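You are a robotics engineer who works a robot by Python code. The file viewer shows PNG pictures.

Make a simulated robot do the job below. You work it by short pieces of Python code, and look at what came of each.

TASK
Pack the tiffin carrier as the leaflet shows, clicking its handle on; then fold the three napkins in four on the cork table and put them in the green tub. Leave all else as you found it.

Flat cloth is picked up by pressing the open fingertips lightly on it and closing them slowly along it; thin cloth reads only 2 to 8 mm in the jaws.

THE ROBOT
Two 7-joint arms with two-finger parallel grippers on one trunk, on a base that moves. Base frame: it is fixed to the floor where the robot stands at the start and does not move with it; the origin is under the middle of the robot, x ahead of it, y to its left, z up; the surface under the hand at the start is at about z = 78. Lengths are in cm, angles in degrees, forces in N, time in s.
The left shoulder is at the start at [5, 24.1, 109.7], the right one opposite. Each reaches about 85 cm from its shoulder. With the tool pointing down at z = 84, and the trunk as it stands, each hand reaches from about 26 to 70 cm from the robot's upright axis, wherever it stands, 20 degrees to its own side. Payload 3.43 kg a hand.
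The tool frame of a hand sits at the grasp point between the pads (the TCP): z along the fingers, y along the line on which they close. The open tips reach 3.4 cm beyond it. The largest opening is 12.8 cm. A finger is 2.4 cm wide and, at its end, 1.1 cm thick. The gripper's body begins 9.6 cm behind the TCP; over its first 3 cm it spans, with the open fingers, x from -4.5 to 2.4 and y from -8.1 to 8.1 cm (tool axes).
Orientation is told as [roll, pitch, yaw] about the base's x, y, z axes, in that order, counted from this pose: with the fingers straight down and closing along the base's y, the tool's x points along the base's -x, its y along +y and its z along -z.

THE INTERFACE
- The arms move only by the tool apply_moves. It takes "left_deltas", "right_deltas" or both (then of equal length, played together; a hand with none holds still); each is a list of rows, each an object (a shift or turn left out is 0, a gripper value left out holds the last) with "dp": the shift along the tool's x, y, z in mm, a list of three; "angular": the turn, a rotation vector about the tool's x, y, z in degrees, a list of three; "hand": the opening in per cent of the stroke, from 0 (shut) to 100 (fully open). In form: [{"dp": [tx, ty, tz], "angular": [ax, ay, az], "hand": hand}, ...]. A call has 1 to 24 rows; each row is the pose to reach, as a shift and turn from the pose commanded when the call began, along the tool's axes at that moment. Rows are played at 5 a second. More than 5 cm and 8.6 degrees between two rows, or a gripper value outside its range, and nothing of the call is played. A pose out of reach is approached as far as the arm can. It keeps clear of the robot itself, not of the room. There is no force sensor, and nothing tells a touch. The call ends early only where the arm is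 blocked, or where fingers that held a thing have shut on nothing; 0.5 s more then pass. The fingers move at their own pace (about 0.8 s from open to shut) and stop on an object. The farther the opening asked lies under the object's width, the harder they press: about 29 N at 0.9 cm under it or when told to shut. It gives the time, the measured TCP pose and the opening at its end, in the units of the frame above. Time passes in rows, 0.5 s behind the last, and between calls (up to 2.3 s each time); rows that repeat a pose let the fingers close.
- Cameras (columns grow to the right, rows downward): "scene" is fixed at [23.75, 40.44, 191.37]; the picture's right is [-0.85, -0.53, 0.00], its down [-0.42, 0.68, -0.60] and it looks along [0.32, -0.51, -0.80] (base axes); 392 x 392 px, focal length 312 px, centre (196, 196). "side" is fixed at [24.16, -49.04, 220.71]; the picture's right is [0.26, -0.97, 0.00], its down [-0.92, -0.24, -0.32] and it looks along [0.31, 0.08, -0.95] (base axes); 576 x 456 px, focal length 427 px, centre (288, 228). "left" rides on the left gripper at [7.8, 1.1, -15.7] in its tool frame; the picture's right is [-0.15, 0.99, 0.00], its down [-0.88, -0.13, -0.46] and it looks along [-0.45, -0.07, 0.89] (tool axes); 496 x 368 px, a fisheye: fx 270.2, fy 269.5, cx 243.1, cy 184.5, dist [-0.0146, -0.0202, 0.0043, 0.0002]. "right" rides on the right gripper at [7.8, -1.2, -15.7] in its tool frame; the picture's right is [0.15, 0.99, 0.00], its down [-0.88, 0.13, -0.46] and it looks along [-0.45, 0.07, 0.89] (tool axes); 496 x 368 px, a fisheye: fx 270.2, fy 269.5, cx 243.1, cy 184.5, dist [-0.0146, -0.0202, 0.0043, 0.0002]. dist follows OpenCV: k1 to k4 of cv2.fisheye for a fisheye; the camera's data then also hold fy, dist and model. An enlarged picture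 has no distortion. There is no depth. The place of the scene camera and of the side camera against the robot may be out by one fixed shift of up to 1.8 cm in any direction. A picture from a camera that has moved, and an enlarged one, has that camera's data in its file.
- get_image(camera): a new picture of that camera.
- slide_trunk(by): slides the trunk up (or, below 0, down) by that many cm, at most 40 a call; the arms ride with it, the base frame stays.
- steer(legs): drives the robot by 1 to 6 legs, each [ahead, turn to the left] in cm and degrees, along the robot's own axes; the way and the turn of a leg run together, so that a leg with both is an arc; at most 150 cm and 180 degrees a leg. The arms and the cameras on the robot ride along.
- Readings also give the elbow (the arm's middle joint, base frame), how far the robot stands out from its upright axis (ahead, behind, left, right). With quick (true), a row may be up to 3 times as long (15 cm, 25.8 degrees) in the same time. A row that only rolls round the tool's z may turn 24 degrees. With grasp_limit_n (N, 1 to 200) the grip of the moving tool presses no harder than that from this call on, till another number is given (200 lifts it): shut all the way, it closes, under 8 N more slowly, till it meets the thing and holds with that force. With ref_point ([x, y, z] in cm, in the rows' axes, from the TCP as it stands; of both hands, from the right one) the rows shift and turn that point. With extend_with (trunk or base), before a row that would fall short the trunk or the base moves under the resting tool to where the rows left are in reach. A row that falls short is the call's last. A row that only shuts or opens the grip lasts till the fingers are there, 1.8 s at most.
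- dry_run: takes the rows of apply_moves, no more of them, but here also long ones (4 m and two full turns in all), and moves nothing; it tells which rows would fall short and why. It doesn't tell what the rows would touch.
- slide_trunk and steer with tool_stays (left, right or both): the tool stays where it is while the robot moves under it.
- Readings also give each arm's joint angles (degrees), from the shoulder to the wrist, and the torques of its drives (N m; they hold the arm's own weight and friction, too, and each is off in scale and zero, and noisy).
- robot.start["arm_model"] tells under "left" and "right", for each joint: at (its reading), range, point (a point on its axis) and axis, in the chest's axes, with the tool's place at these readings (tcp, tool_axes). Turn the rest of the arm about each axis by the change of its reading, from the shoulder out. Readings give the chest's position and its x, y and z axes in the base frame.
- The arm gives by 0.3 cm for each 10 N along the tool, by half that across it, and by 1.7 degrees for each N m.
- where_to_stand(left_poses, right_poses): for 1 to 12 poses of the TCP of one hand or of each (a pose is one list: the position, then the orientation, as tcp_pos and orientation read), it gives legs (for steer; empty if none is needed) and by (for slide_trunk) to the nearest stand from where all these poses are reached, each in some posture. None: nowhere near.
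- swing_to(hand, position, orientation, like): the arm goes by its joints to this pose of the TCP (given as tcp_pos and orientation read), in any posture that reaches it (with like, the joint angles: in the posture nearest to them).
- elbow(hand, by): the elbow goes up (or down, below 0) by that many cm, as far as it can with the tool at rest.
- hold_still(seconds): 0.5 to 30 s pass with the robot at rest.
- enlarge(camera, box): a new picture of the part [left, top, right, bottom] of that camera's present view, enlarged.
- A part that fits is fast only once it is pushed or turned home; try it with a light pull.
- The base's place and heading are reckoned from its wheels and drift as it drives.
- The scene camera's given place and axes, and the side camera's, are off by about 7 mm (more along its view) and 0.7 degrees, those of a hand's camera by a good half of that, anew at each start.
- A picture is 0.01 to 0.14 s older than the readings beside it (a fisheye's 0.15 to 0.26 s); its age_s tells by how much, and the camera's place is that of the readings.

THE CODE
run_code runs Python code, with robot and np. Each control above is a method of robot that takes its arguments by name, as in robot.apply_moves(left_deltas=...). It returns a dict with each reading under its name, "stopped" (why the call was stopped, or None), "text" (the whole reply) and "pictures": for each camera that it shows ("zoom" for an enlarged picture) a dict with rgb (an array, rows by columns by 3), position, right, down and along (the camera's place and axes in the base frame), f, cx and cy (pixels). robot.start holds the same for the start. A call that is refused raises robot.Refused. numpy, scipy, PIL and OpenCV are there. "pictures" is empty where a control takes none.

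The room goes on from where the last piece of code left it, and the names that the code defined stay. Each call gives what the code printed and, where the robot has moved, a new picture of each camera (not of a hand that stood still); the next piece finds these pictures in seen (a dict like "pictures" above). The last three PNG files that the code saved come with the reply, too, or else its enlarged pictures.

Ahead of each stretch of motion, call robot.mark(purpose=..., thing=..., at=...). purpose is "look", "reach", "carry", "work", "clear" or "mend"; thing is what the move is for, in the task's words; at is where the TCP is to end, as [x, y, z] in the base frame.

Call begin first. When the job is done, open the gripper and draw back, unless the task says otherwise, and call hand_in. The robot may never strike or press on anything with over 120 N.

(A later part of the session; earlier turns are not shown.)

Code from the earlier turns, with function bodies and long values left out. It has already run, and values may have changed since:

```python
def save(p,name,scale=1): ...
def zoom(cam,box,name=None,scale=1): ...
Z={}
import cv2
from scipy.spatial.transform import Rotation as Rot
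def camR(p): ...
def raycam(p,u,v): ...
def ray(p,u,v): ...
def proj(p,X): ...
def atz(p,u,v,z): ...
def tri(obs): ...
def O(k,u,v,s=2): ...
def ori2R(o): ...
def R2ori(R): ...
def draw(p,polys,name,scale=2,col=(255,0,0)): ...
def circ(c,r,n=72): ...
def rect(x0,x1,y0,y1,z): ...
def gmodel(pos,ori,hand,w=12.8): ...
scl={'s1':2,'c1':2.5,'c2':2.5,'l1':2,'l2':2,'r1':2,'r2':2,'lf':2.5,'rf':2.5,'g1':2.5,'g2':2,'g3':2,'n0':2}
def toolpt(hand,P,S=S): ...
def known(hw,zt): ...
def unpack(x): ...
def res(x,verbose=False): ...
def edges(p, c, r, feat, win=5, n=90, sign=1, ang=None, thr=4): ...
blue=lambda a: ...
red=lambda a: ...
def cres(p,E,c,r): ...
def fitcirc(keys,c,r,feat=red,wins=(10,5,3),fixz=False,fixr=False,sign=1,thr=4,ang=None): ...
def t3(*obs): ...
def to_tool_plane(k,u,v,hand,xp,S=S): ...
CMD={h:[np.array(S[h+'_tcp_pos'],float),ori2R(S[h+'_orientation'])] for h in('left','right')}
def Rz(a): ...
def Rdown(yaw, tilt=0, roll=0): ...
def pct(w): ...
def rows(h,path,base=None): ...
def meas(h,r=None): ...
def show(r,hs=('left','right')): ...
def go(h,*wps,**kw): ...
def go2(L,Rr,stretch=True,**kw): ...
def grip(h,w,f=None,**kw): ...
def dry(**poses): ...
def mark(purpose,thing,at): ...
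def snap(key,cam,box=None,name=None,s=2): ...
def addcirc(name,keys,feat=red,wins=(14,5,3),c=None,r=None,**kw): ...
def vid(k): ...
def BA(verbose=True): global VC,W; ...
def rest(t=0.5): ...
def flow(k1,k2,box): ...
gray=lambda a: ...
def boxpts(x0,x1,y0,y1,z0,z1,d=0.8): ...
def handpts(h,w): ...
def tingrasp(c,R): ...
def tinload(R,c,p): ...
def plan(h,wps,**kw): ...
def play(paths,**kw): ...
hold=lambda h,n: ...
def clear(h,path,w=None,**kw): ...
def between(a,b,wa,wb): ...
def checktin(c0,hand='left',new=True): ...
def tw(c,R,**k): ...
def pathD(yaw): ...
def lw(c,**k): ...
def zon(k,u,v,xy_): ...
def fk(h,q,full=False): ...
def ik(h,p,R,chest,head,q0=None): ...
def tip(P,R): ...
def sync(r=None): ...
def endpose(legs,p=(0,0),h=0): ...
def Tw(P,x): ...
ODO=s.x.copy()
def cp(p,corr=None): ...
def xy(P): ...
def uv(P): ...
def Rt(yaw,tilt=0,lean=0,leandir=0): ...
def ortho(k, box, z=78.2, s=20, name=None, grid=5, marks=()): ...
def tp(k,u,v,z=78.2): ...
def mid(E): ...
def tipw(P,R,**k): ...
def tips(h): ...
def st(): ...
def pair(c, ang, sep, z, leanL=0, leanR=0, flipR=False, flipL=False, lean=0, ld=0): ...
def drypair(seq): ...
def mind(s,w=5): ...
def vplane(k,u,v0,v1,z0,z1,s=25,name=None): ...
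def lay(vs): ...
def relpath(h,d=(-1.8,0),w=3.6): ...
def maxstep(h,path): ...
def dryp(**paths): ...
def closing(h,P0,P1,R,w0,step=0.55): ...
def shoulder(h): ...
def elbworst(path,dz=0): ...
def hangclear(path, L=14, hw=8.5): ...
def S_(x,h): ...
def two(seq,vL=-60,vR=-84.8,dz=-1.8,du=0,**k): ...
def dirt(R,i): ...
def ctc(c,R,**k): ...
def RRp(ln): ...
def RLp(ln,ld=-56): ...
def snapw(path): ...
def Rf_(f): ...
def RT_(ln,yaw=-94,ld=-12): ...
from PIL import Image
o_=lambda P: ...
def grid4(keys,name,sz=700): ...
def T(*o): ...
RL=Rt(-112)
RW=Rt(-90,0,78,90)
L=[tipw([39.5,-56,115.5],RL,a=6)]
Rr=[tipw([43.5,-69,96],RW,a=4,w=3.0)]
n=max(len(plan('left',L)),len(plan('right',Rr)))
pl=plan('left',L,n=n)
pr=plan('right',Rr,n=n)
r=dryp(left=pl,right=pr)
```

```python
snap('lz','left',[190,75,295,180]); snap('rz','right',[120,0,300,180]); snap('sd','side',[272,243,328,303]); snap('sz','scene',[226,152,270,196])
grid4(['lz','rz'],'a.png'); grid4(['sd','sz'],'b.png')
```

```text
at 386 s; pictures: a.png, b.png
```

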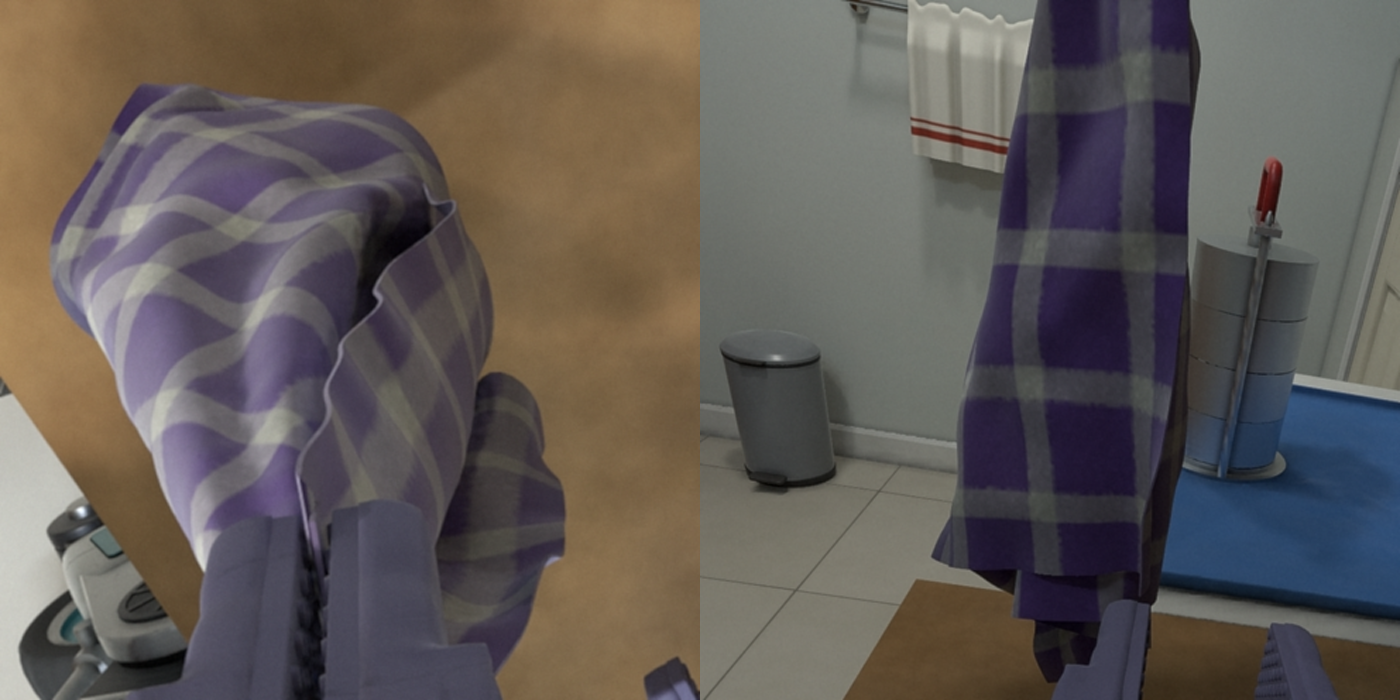

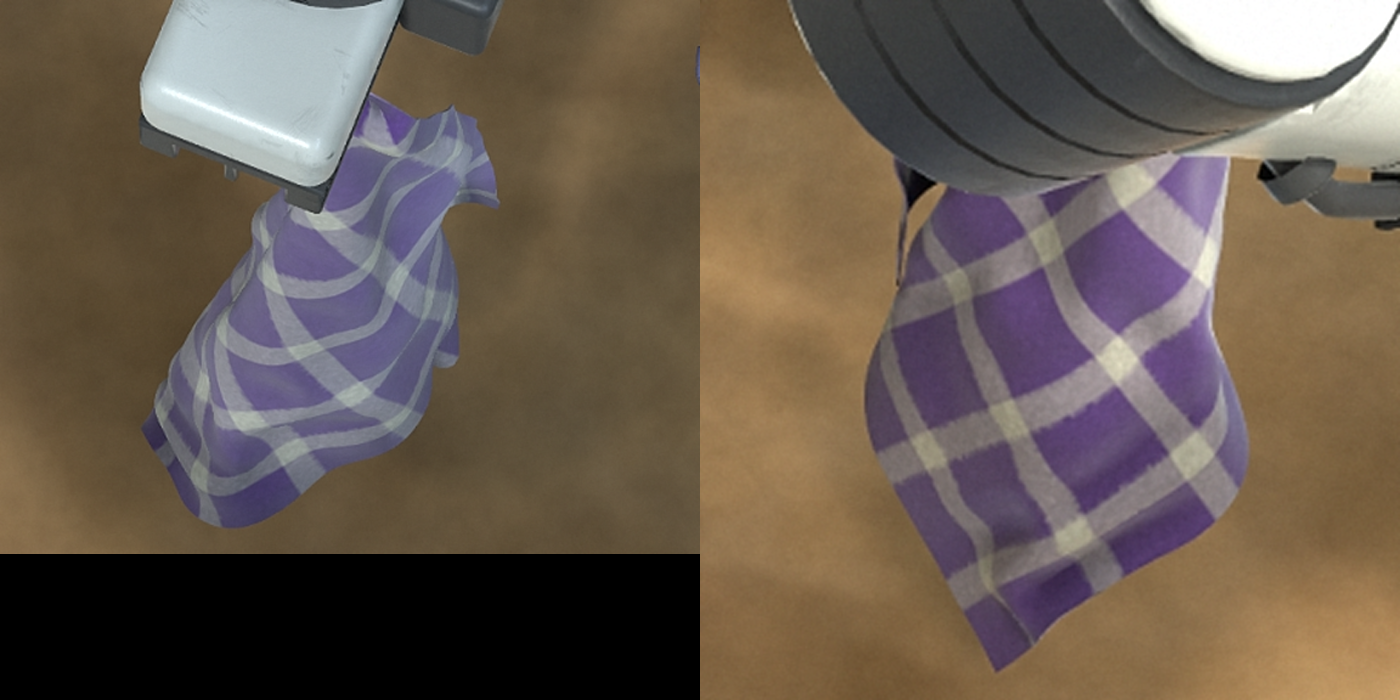

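```python
print('fold',T(('rz',233,555),('sd',497,207)),T(('rz',270,568),('sd',497,207)))
for p in [(476,117),(453,105),(487,152),(497,207)]: print('B',p,T(('rz',440,570),('sd',)+p))
for p in [(500,375),(545,450),(562,555),(520,380)]: print('B l',p,T(('rz',440,570),('lz',)+p),T(('sd',453,105),('lz',)+p))
snap('rz2','right',[150,70,260,180],'rz2.png',2); snap('sd2','side',[296,247,322,275],'sd2.png',2); snap('lz2','left',[245,120,290,180],'lz2.png',2)
```

```text
fold (array([ 38. , -63.5,  95.9]), array([3.15, 3.15])) (array([ 38.6, -63.2,  95.3]), array([2.66, 2.66]))
B (476, 117) (array([ 42.8, -61.9,  94.8]), array([1.44, 1.44]))
B (453, 105) (array([ 43. , -61.3,  94.5]), array([1.68, 1.68]))
B (487, 152) (array([ 42.3, -62.2,  94.8]), array([0.85, 0.85]))
B (497, 207) (array([ 41.4, -62.4,  94.6]), array([0.05, 0.05]))
B l (500, 375) (array([ 41.3, -60.6,  93.6]), array([0.07, 0.07])) (array([ 42.3, -59.7, 100.9]), array([1.17, 1.17]))
B l (545, 450) (array([ 41.4, -62.6,  94.7]), array([0.01, 0.01])) (array([ 42.1, -60.2, 102.9]), array([0.43, 0.43]))
B l (562, 555) (array([ 41. , -64.7,  95.9]), array([0.43, 0.43])) (array([ 41.4, -60.3, 106.7]), array([0.07, 0.07]))
B l (520, 380) (array([ 41.5, -61. ,  93.8]), array([0.12, 0.12])) (array([ 42.5, -59.9, 100.5]), array([0.96, 0.96]))
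at 386 s; pictures: rz2.png, sd2.png, lz2.png
```

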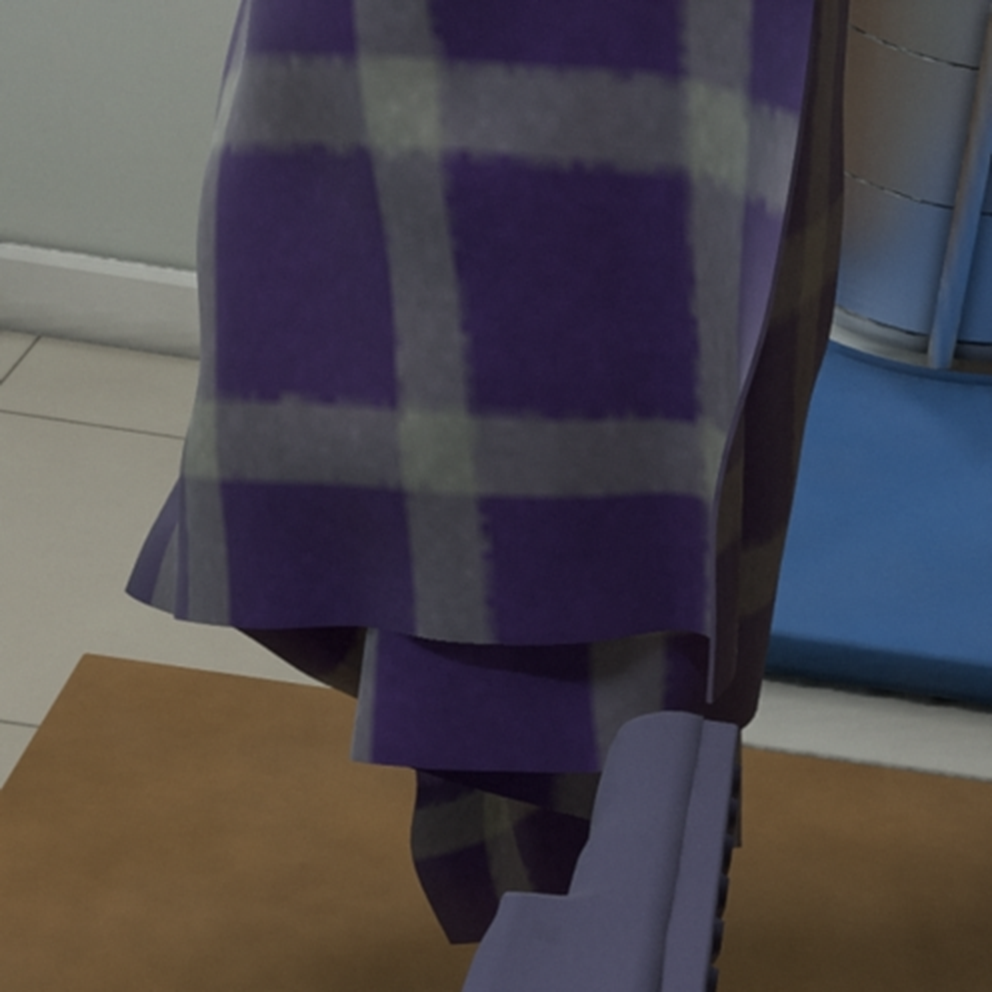

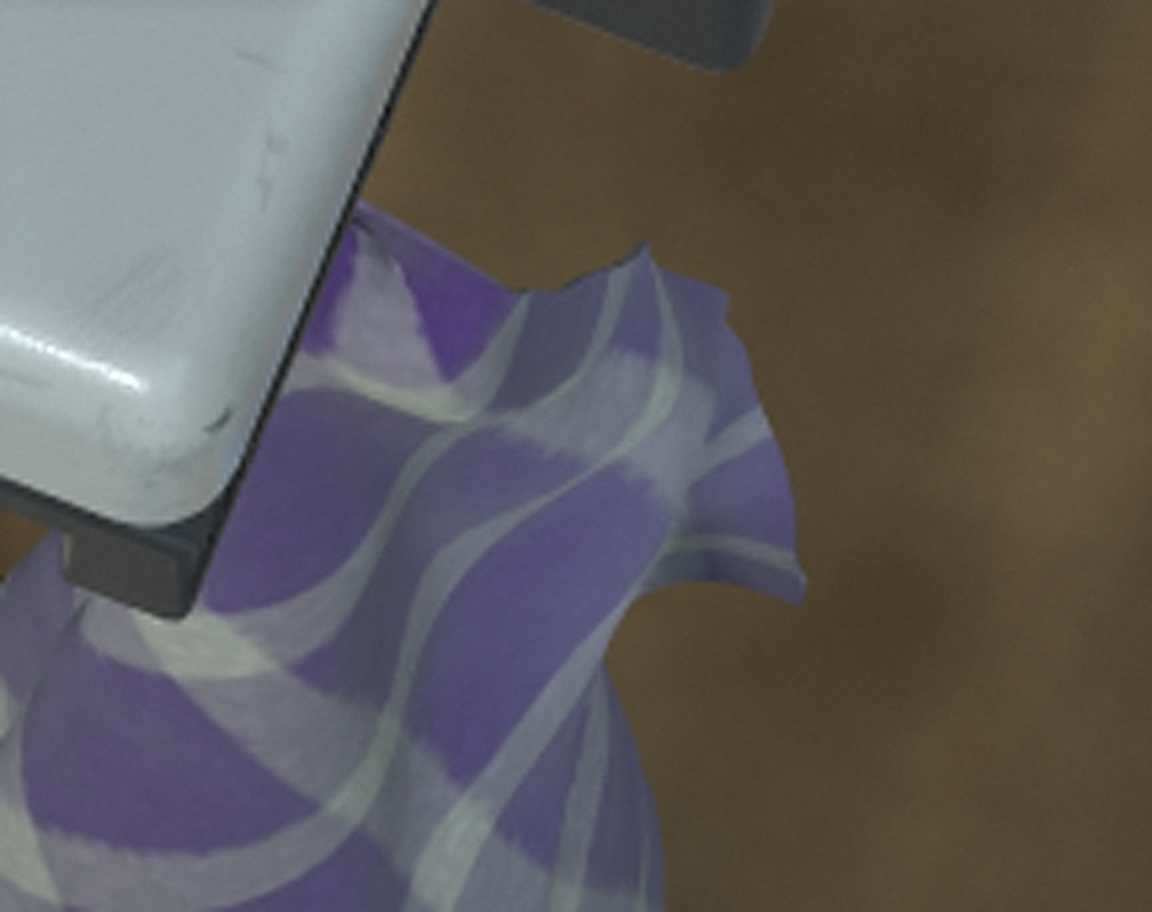

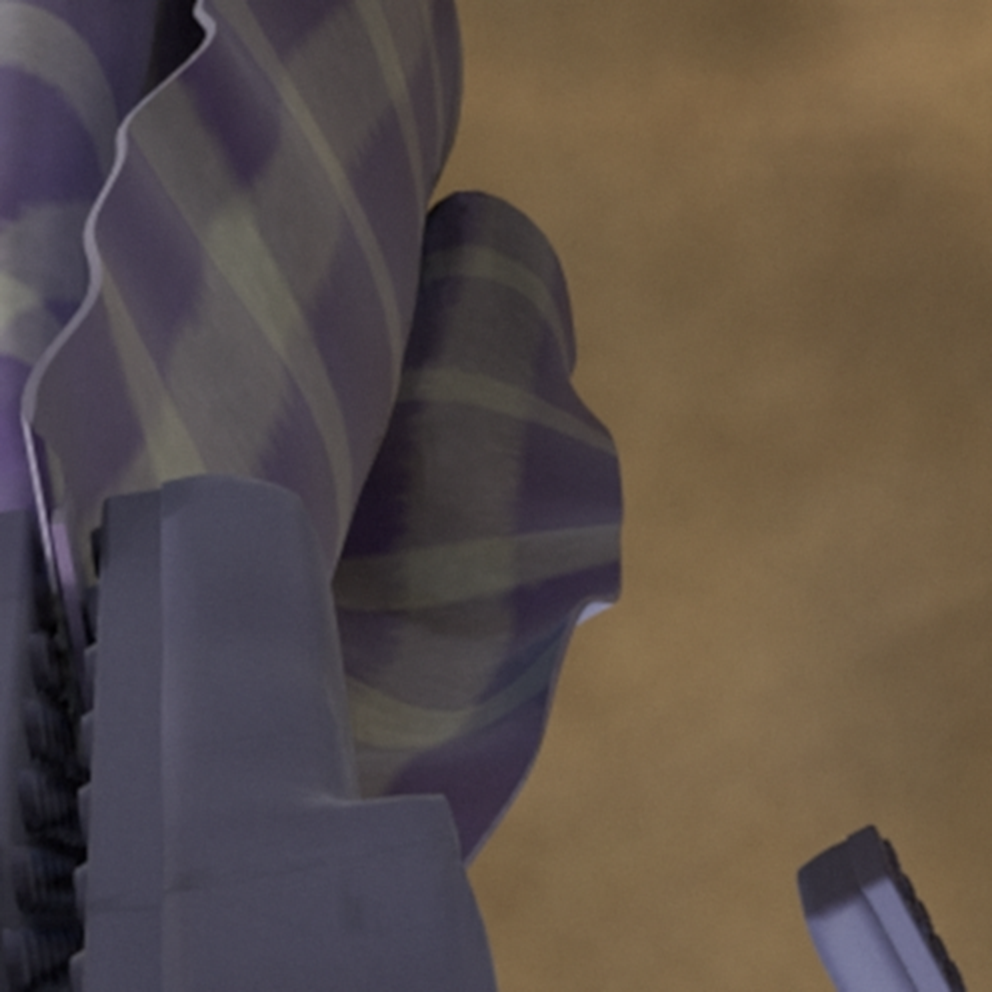

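```python
print('B',T(('rz2',710,700),('sd2',803,598)),T(('rz2',710,700),('lz2',575,370)))
print('curl',T(('rz2',708,636),('lz2',470,192)),T(('rz2',700,634),('sd2',690,580)))
print('hem s1',T(('rz2',722,480),('sd2',793,550)),T(('rz2',722,480),('lz2',565,330)))
print('hem s2',T(('rz2',792,160),('sd2',768,422)),T(('rz2',792,160),('lz2',612,448)))
print('x11',T(('rz2',712,455),('lz2',470,262)),T(('rz2',712,455),('sd2',675,545)))
print('x21',T(('rz2',716,128),('lz2',455,385)))
print('x12',T(('rz2',437,450),('sd2',600,640)))
for p in [(460,100),(435,190),(420,250)]: print('Cfold',p,T(('rz2',752,722),('lz2',)+p),T(('rz2',770,630),('lz2',)+p))
print('C',T(('sz',197,285),('lz',428,190)))
print('lower flute',T(('rz2',355,762),('sd',447,365)))
for v in (-61,-60,-59,-58,-57,-56):
    c=cp(Z['rz2']); a=tp('rz2',752,722,90); b=tp('rz2',752,722,95); print(v,(a+(b-a)*(v-a[1])/(b[1]-a[1])).round(1),end=' ')
    a=tp('rz2',437,450,90); b=tp('rz2',437,450,95); print((a+(b-a)*(v-a[1])/(b[1]-a[1])).round(1))
```

```text
B (array([ 41.6, -62.5,  93.7]), array([0.01, 0.01])) (array([ 41.4, -62.9,  93.9]), array([0.11, 0.11]))
curl (array([ 41.3, -60.6,  93.5]), array([0.08, 0.08])) (array([ 41.5, -61.5,  94. ]), array([0.17, 0.17]))
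hem s1 (array([ 41.3, -62.2,  96.4]), array([0.01, 0.01])) (array([ 41.4, -61.7,  96.2]), array([0.11, 0.11]))
hem s2 (array([ 41.6, -61.8, 100. ]), array([0.03, 0.03])) (array([ 41.6, -61.7, 100. ]), array([0.02, 0.02]))
x11 (array([ 41.1, -60.6,  96. ]), array([0.06, 0.06])) (array([ 41.3, -61.2,  96.3]), array([0.12, 0.12]))
x21 (array([ 40.7, -60.4,  99.8]), array([0.08, 0.08]))
x12 (array([ 39.2, -60.8,  96.1]), array([1.39, 1.39]))
Cfold (460, 100) (array([ 41.8, -60. ,  92. ]), array([0.29, 0.29])) (array([ 41.9, -59.7,  93.2]), array([0.29, 0.29]))
Cfold (435, 190) (array([ 41.5, -60.7,  92.4]), array([0.64, 0.64])) (array([ 41.6, -60.4,  93.6]), array([0.63, 0.63]))
Cfold (420, 250) (array([ 41.2, -61.1,  92.7]), array([0.87, 0.87])) (array([ 41.3, -60.8,  93.9]), array([0.85, 0.85]))
C (array([ 41.8, -56.3,  90.9]), array([0.06, 0.06]))
lower flute (array([ 36.9, -60.9,  91. ]), array([0.02, 0.02]))
-61 [ 42.1 -61.   92.5] [ 37.8 -61.   95.7]
-60 [ 42.1 -60.   91.9] [ 37.7 -60.   95.2]
-59 [ 42.1 -59.   91.3] [ 37.5 -59.   94.7]
-58 [ 42.2 -58.   90.8] [ 37.4 -58.   94.3]
-57 [ 42.2 -57.   90.2] [ 37.2 -57.   93.8]
-56 [ 42.2 -56.   89.6] [ 37.1 -56.   93.3]
at 386 s; pictures: none, as the robot has not moved
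```

```python
RG=Rt(-90,0,83,90)
pr=plan('right',[tipw([41.5,-65,95.4],RG,v=2,w=2.6),tipw([41.45,-60.5,95.25],RG,v=1.3)])
r=dryp(right=pr); clear('right',pr); between([(CMD['left'][0],CMD['left'][1],None)],pr,.3,3)
assert 'every' in r['text']
mark('mend','purple napkin',pr[-1][0])
play({'right':pr}); st()
snap('lz','left',[225,110,315,200]); snap('rz','right',[190,80,310,200]); snap('sd','side',[292,243,328,273]); 
grid4(['lz','rz'],'a.png'); grid4(['sd'],'b.png')
```

```text
every row is in reach
right 8 {'shelf2': (9.9, 0), 'basket': (11.3, 0), 'tubF': (11.5, 0), 'tubL': (11.7, 0)}
hands [21. 21. 20. 20. 20. 19. 19. 19.]
t 388.4 stopped: None chest [23.21, -63.48, 117.76]
right [55.62, -50.88, 95.69] [0.6, 83.2, -74.6] w 2.62 err [-0.03 -0.01  0.03] [ 0.2 -0.  -0.1] 
   q [52.6, 39.4, -82.6, 109.9, -36.0, 27.1, -89.8] tq [10.85, 0.03, 5.78, 3.38, 0.39, -0.04, -0.03] elb [53.6, -102.2, 102.7]
left tip [ 39.5  -56.02 115.43] err [-0.   -0.02 -0.07] w 0.23 elb [ 37. -28. 132.] q [ 126   42  -81  114  130 -107  -25] tq [9.01, -0.48, 4.98, -4.26]
right tip [ 41.43 -60.5   95.29] err [-0.03 -0.01  0.03] w 2.62 elb [  26. -113.  103.] q [ 53  39 -83 110 -36  27 -90] tq [10.85, 0.03, 5.78, 3.38]
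t 388.4 chest [  6.86 -67.75 117.76]
at 389 s; pictures: scene, right, side, a.png, b.png
```

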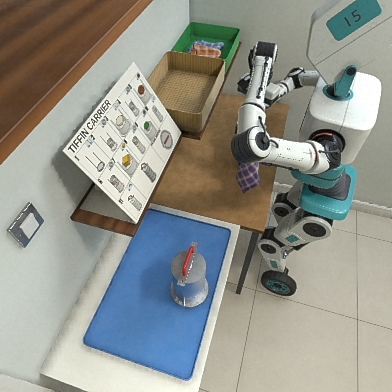

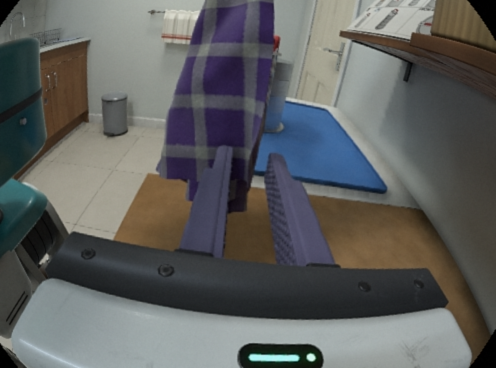

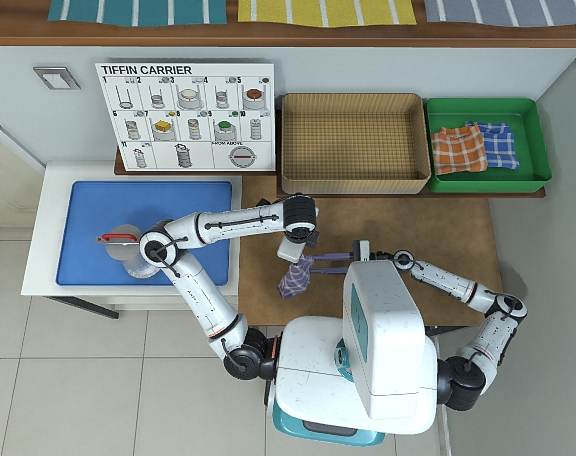

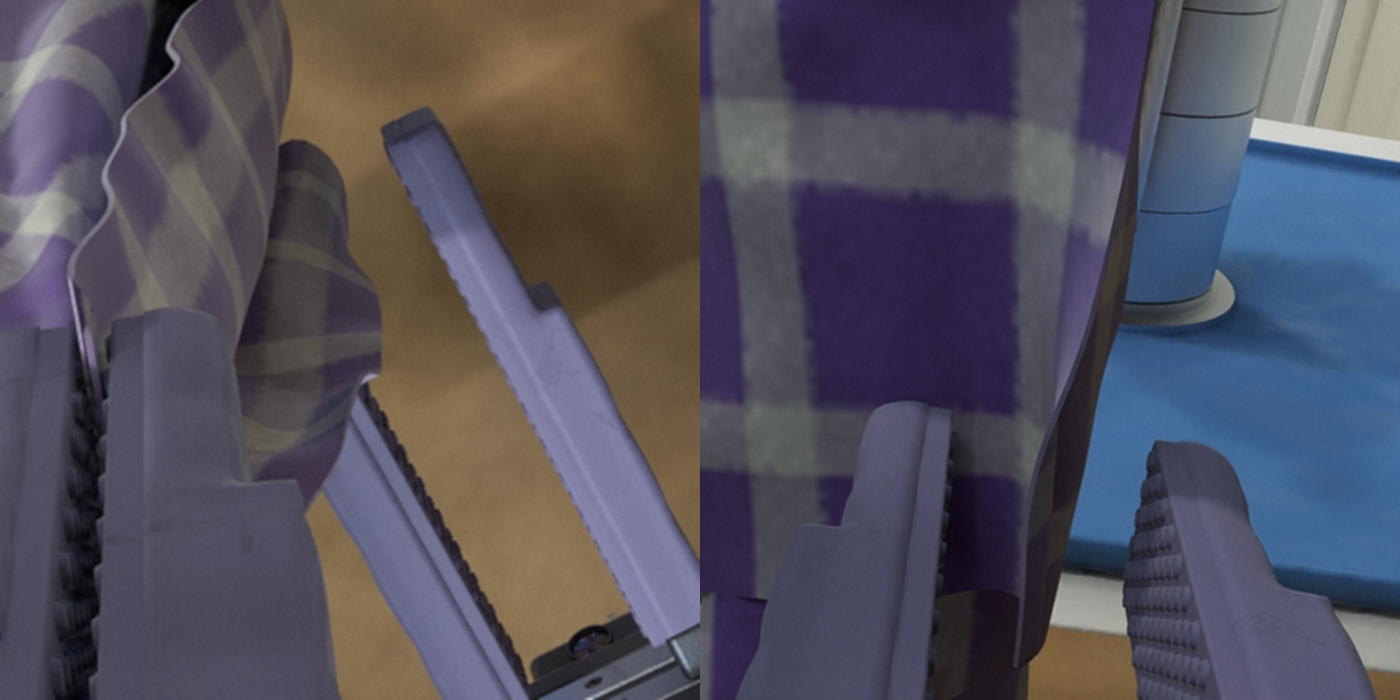

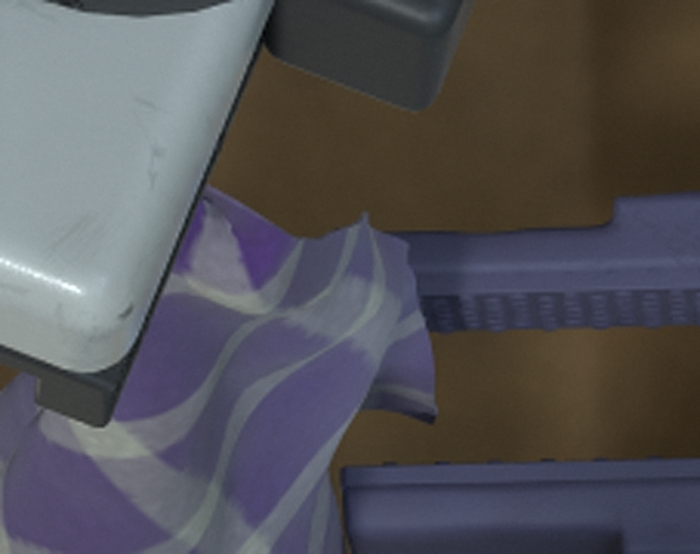

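```python
p=closing('right',[41.45,-60.5,95.25],[41.4,-60.25,95.2],RG,2.6)
play({'right':p},grasp_limit_n=20); st()
snap('lz','left',[225,110,315,200]); snap('rz','right',[190,80,310,200]); snap('sd','side',[292,243,328,273]); 
grid4(['lz','rz'],'a.png'); grid4(['sd'],'b.png')
```

```text
t 390.1 stopped: None chest [23.21, -63.47, 117.76]
right [55.53, -50.67, 95.62] [0.7, 83.2, -74.5] w 0.15 err [-0.   -0.03  0.01] [ 0.2 -0.  -0. ] 
   q [52.6, 39.1, -82.7, 109.8, -36.2, 26.8, -89.7] tq [10.75, 0.15, 5.87, 4.21, 0.34, -0.05, -0.03] elb [53.6, -102.0, 102.6]
left tip [ 39.51 -56.02 115.44] err [ 0.01 -0.02 -0.06] w 0.23 elb [ 37. -28. 132.] q [ 126   42  -81  114  130 -107  -25] tq [9.19, -1.08, 5.32, -4.15]
right tip [ 41.39 -60.28  95.22] err [-0.   -0.03  0.01] w 0.15 elb [  26. -113.  103.] q [ 53  39 -83 110 -36  27 -90] tq [10.75, 0.15, 5.87, 4.21]
t 390.1 chest [  6.87 -67.74 117.76]
at 390 s; pictures: scene, right, side, a.png, b.png
```

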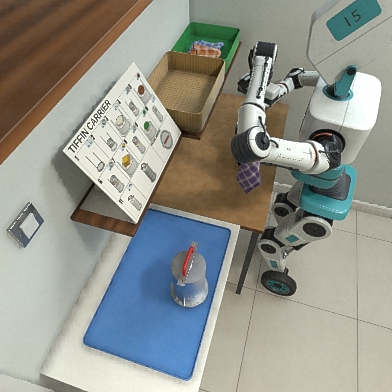

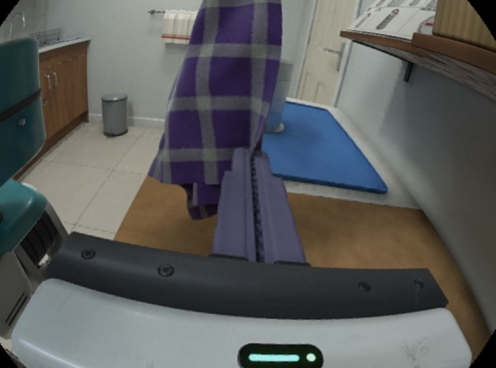

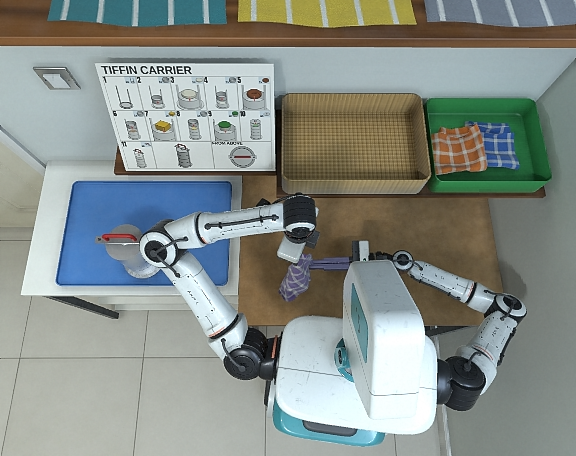

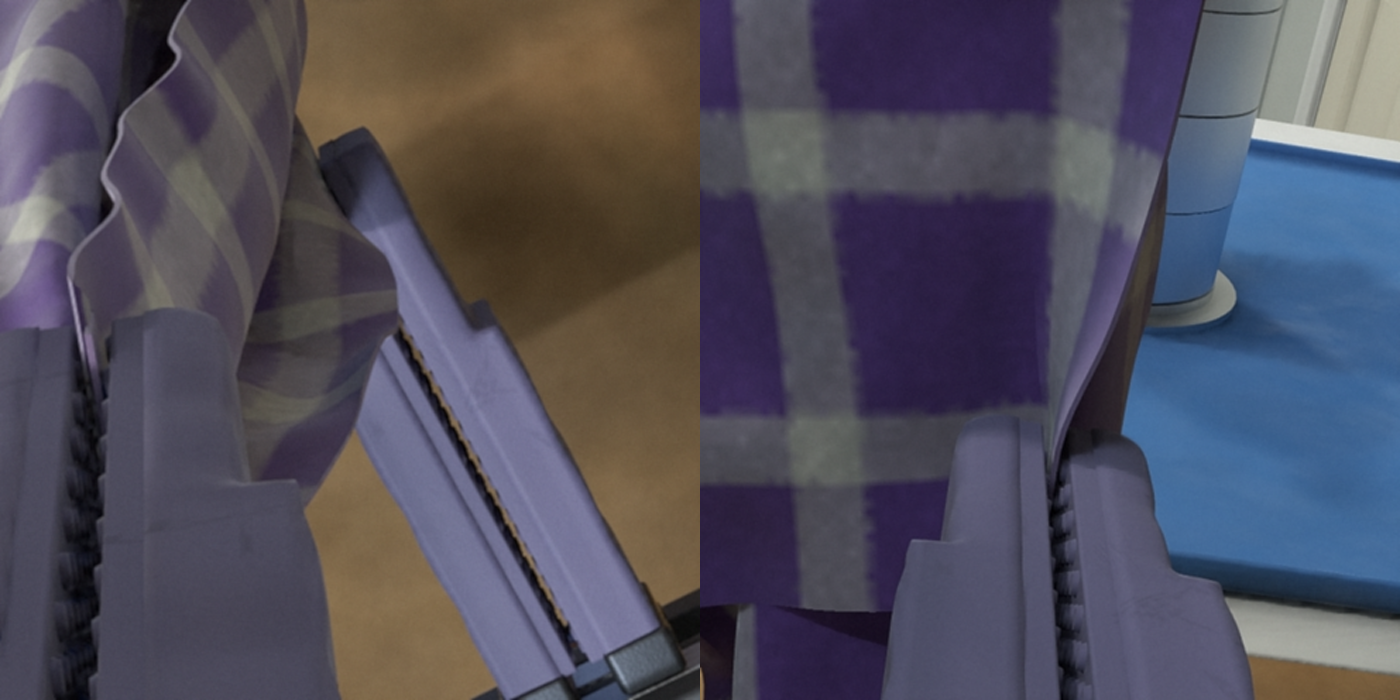

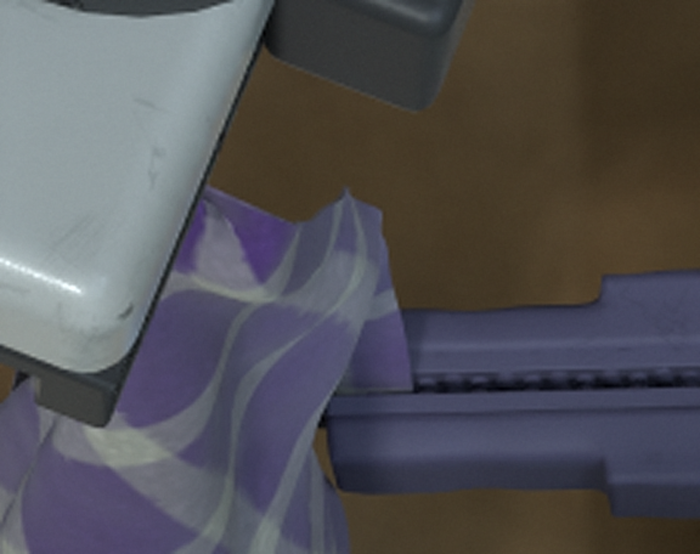

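```python
Ls=[];Rs=[]
A0=np.array([39.5,-56,115.5]); A1=np.array([48.5,-60,106])
for s in np.linspace(0.1,1,10):
    a=A0+(A1-A0)*np.array([s**1.5,s,s**1.5]); th=np.radians(12+(92-12)*s); rad=20.8+(23.7-20.8)*s
    b=a+[1.9*(1-s),-rad*np.sin(th),-rad*np.cos(th)]
    Ls.append(tipw(a,Rt(-112+22*s),t=1.5)); Rs.append(tipw(b,Rt(-90,0,83*(1-s),90),t=1.5))
pl=plan('left',Ls); pr=plan('right',Rs); print(len(pl),len(pr))
tipof=lambda x:uv(x[0]+3.4*x[1][:,2])
print([round(float(np.linalg.norm(tipof(a)-tipof(b))),1) for a,b in zip(pl,pr)]); print(tipof(pl[-1]),tipof(pr[-1]))
r=dryp(left=pl,right=pr); clear('left',pl); clear('right',pr); between(pl,pr,.3,.3); elbworst(pr); maxstep('right',pr)
```

```text
17 17
[20.9, 21.1, 21.3, 21.4, 21.6, 21.8, 22.0, 22.2, 22.4, 22.5, 22.7, 22.9, 23.1, 23.3, 23.5, 23.6, 23.7]
[ 48.5 -60.  106. ] [ 48.5  -83.69 106.83]
every row is in reach
left 17 {'shelf2': (7.2, 16), 'basket': (2.4, 16)}
right 17 {'shelf2': (5.7, 10), 'basket': (2.4, 16), 'tubF': (6.0, 12), 'tubL': (6.0, 12)}
hands [19. 19. 19. 19. 20. 20. 20. 19. 18. 17. 15. 14. 13. 12. 10.  9.  8.]
reach/elbow worst v [(38, -114), (36, -116), (35, -117), (35, -117), (34, -118), (34, -118), (34, -118), (35, -118), (35, -118), (36, -117), (37, -116), (38, -115), (40, -114), (41, -113), (42, -111), (43, -110), (44, -109)]
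right max step cm/deg/offaxis [2.1 5.4 5.4]
at 391 s; pictures: scene, side
```

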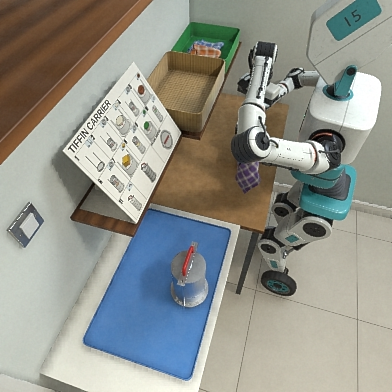

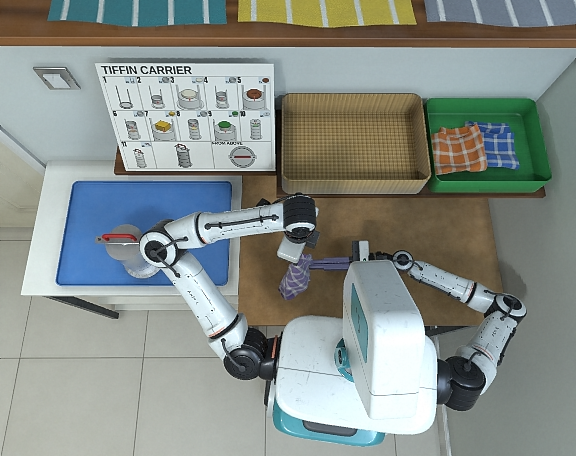

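```python
def leanu(R,a):
    o=np.radians(15+ODO[3]); ax=np.array([np.sin(o),-np.cos(o),0]); return Rot.from_rotvec(ax*np.radians(a)).as_matrix()@R
print(np.allclose(leanu(Rt(-90),8),Rt(-90,0,8,0)))
Ls=[];Rs=[]
A1=np.array([49,-60,106])
for s in np.linspace(0.1,1,10):
    a=A0+(A1-A0)*np.array([s**1.5,s,s**1.5]); th=np.radians(12+(92-12)*s); rad=20.8+(23.7-20.8)*s
    b=a+[1.9*(1-s),-rad*np.sin(th),-rad*np.cos(th)]
    Ls.append(tipw(a,leanu(Rt(-112+22*s),9*s),t=1.5)); Rs.append(tipw(b,leanu(Rt(-90,0,83*(1-s),90),9*s),t=1.5))
pl=plan('left',Ls); pr=plan('right',Rs)
r=dryp(left=pl,right=pr); clear('left',pl); clear('right',pr); between(pl,pr,.3,.3); elbworst(pr); maxstep('right',pr)
assert 'every' in r['text']
mark('mend','purple napkin',pr[-1][0])
play({'left':pl,'right':pr}); st()
snap('lc','left',None,'lc.png',2)
snap('rc','right',None,'rc.png',2)
snap('sd','side',[290,200,430,290],'sd.png',2);
```

```text
True
every row is in reach
left 17 {'shelf2': (7.4, 16), 'basket': (4.0, 16)}
right 17 {'shelf2': (6.7, 10), 'basket': (4.2, 16), 'tubF': (7.3, 13), 'tubL': (7.2, 13)}
hands [19. 19. 19. 20. 20. 20. 20. 19. 18. 17. 15. 14. 13. 12. 10.  9.  8.]
reach/elbow worst v [(38, -114), (36, -116), (35, -117), (34, -118), (34, -118), (34, -118), (33, -119), (34, -119), (34, -118), (34, -118), (35, -117), (36, -116), (37, -115), (38, -114), (39, -112), (40, -111), (40, -111)]
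right max step cm/deg/offaxis [2.1 5.4 5.4]
t 395.1 stopped: None chest [23.21, -63.47, 117.63]
left [61.45, -45.31, 109.35] [9.2, 0.0, -75.5] w 0.23 err [ 0.01  0.01 -0.01] [ 0.1 -0.2 -0.4] 
   q [119.5, 37.3, -94.6, 113.7, 107.6, -91.8, -7.0] tq [10.73, 0.1, 6.26, -3.55, -0.24, -0.04, 0.0] elb [45.3, -19.0, 130.2]
right [67.48, -68.23, 110.15] [9.3, 0.0, -75.3] w 0.19 err [-0.03 -0.01 -0.04] [ 0.1 -0.3 -0.2] 
   q [130.9, 29.8, -109.8, 105.2, -63.8, 79.6, -28.8] tq [11.47, -0.82, 5.38, -3.39, -0.3, -0.23, -0.06] elb [54.3, -97.7, 135.4]
left tip [ 49.03 -59.99 105.99] err [ 0.01  0.01 -0.01] w 0.23 elb [ 40. -30. 130.] q [120  37 -95 114 108 -92  -7] tq [10.73, 0.1, 6.26, -3.55]
right tip [ 48.99 -83.69 106.79] err [-0.03 -0.01 -0.04] w 0.19 elb [  28. -109.  135.] q [ 131   30 -110  105  -64   80  -29] tq [11.47, -0.82, 5.38, -3.39]
t 395.1 chest [  6.87 -67.74 117.63]
at 396 s; pictures: scene, right, left, side, lc.png, rc.png, sd.png
```

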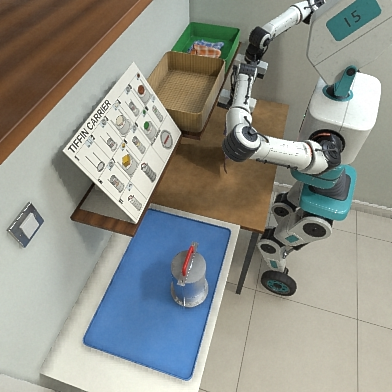

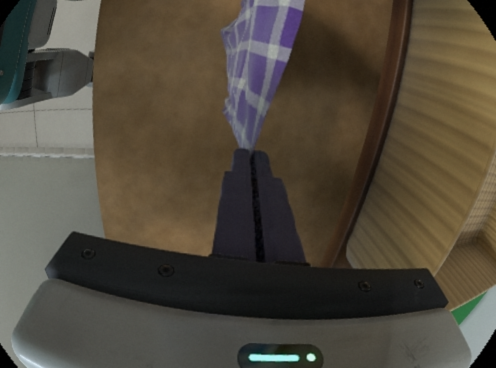

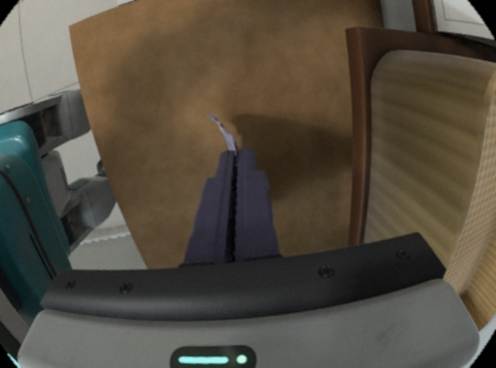

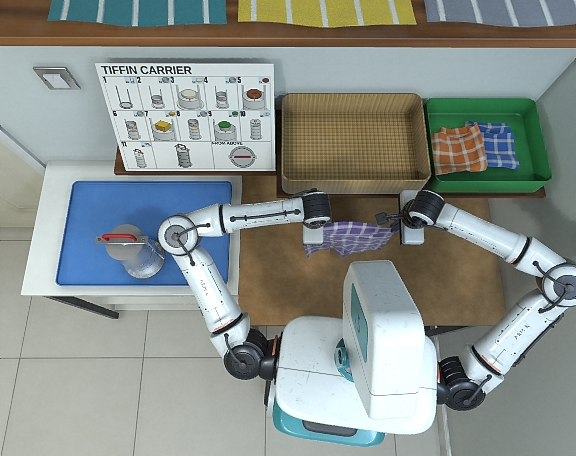

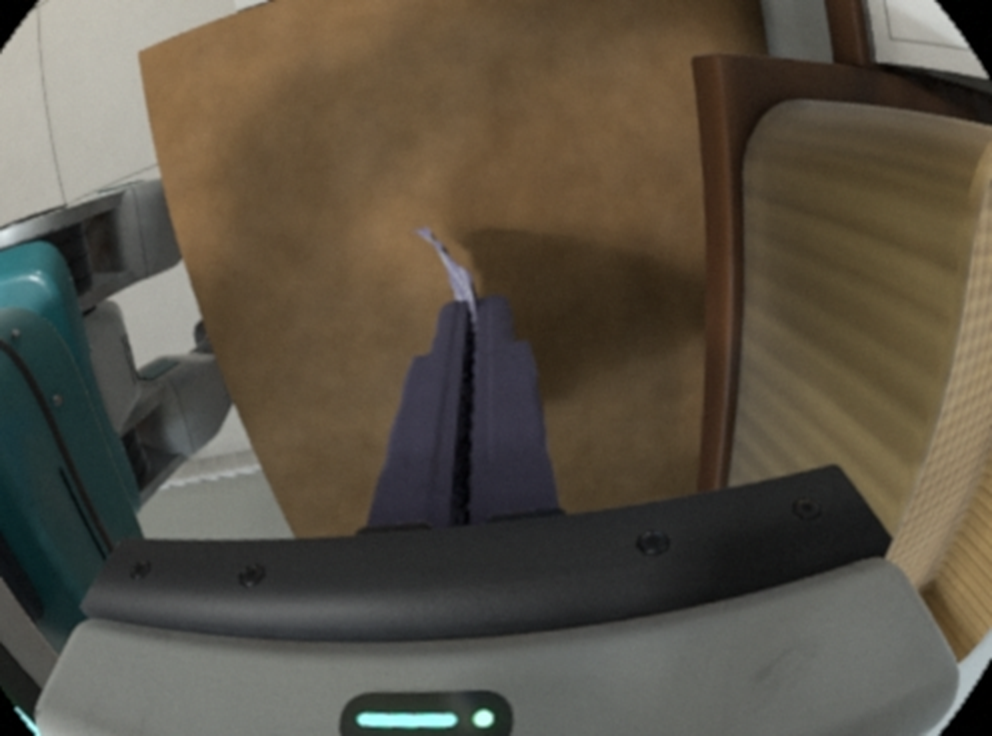

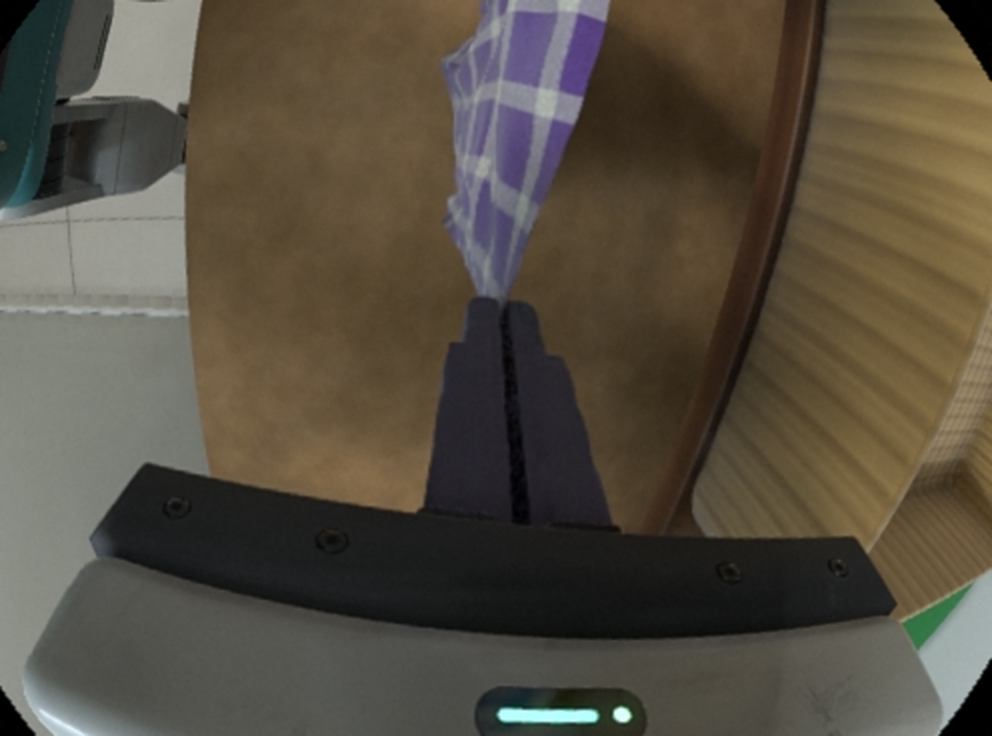

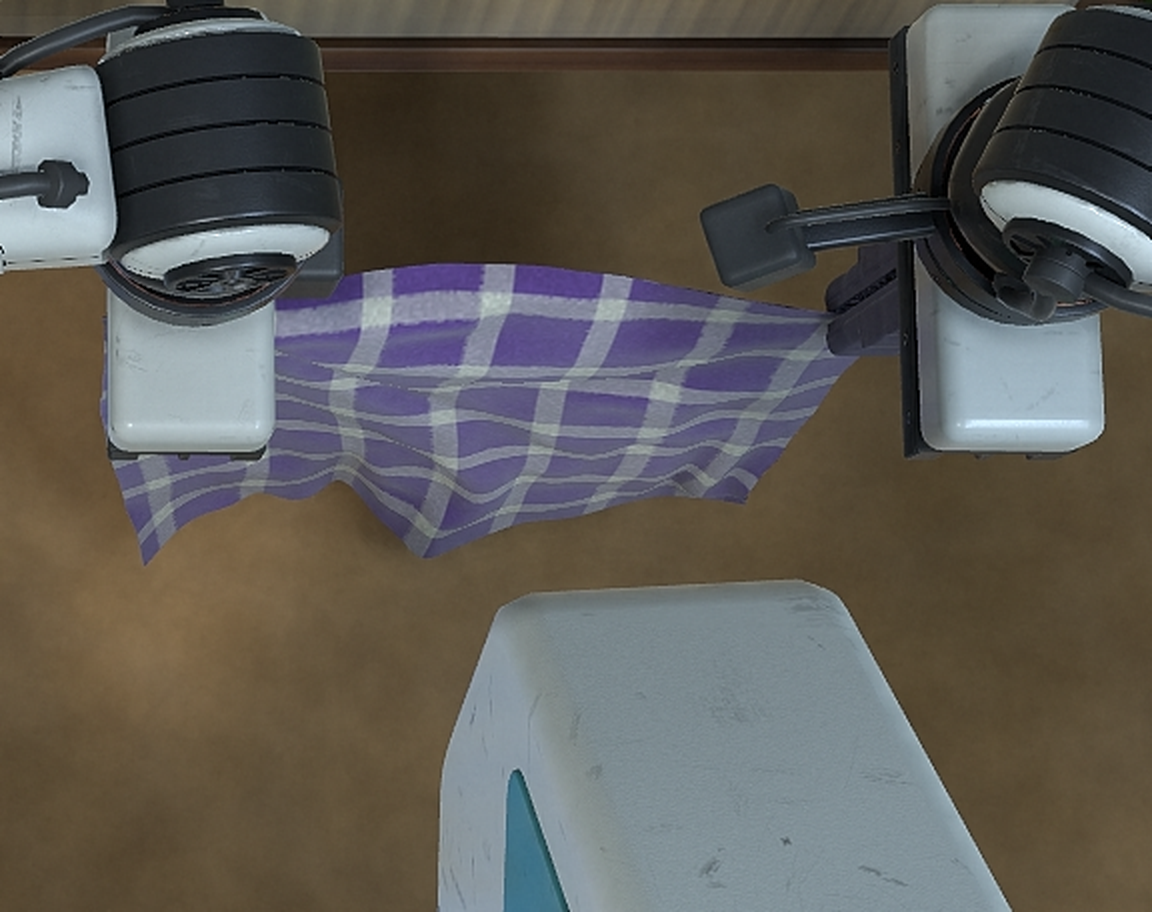

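```python
print('C',T(('sd',145,567),('lc',420,230)))
print('D',T(('sd',746,502),('rc',447,222)))
print('mid',T(('sd',427,558),('rc',444,63)))
print('top',T(('sd',617,275),('rc',578,110)),T(('sd',608,312),('rc',545,100)))
print(shoulder('right'),shoulder('left'))
```

```text
C (array([ 47.6, -60.9,  79.3]), array([0.19, 0.19]))
D (array([ 49.3, -84.7,  82.9]), array([0.01, 0.01]))
mid (array([ 47.4, -72. ,  81.4]), array([0.04, 0.04]))
top (array([ 50.1, -75.2, 107.8]), array([0.02, 0.02])) (array([ 49.2, -75.1, 106.6]), array([0.02, 0.02]))
[  8.66 -92.29 117.63] [ 14.99 -44.5  117.63]
at 396 s; pictures: none, as the robot has not moved
```

```python
snap('lz','left',[190,100,270,180]); snap('rz','right',[190,10,340,160]); snap('sd2','side',[298,208,402,268]); snap('sz','scene',[208,140,248,180])
grid4(['lz','rz'],'a.png'); grid4(['sz'],'b.png');  grid4(['sd2'],'c.png',1300)
```

```text
at 396 s; pictures: a.png, b.png, c.png
```

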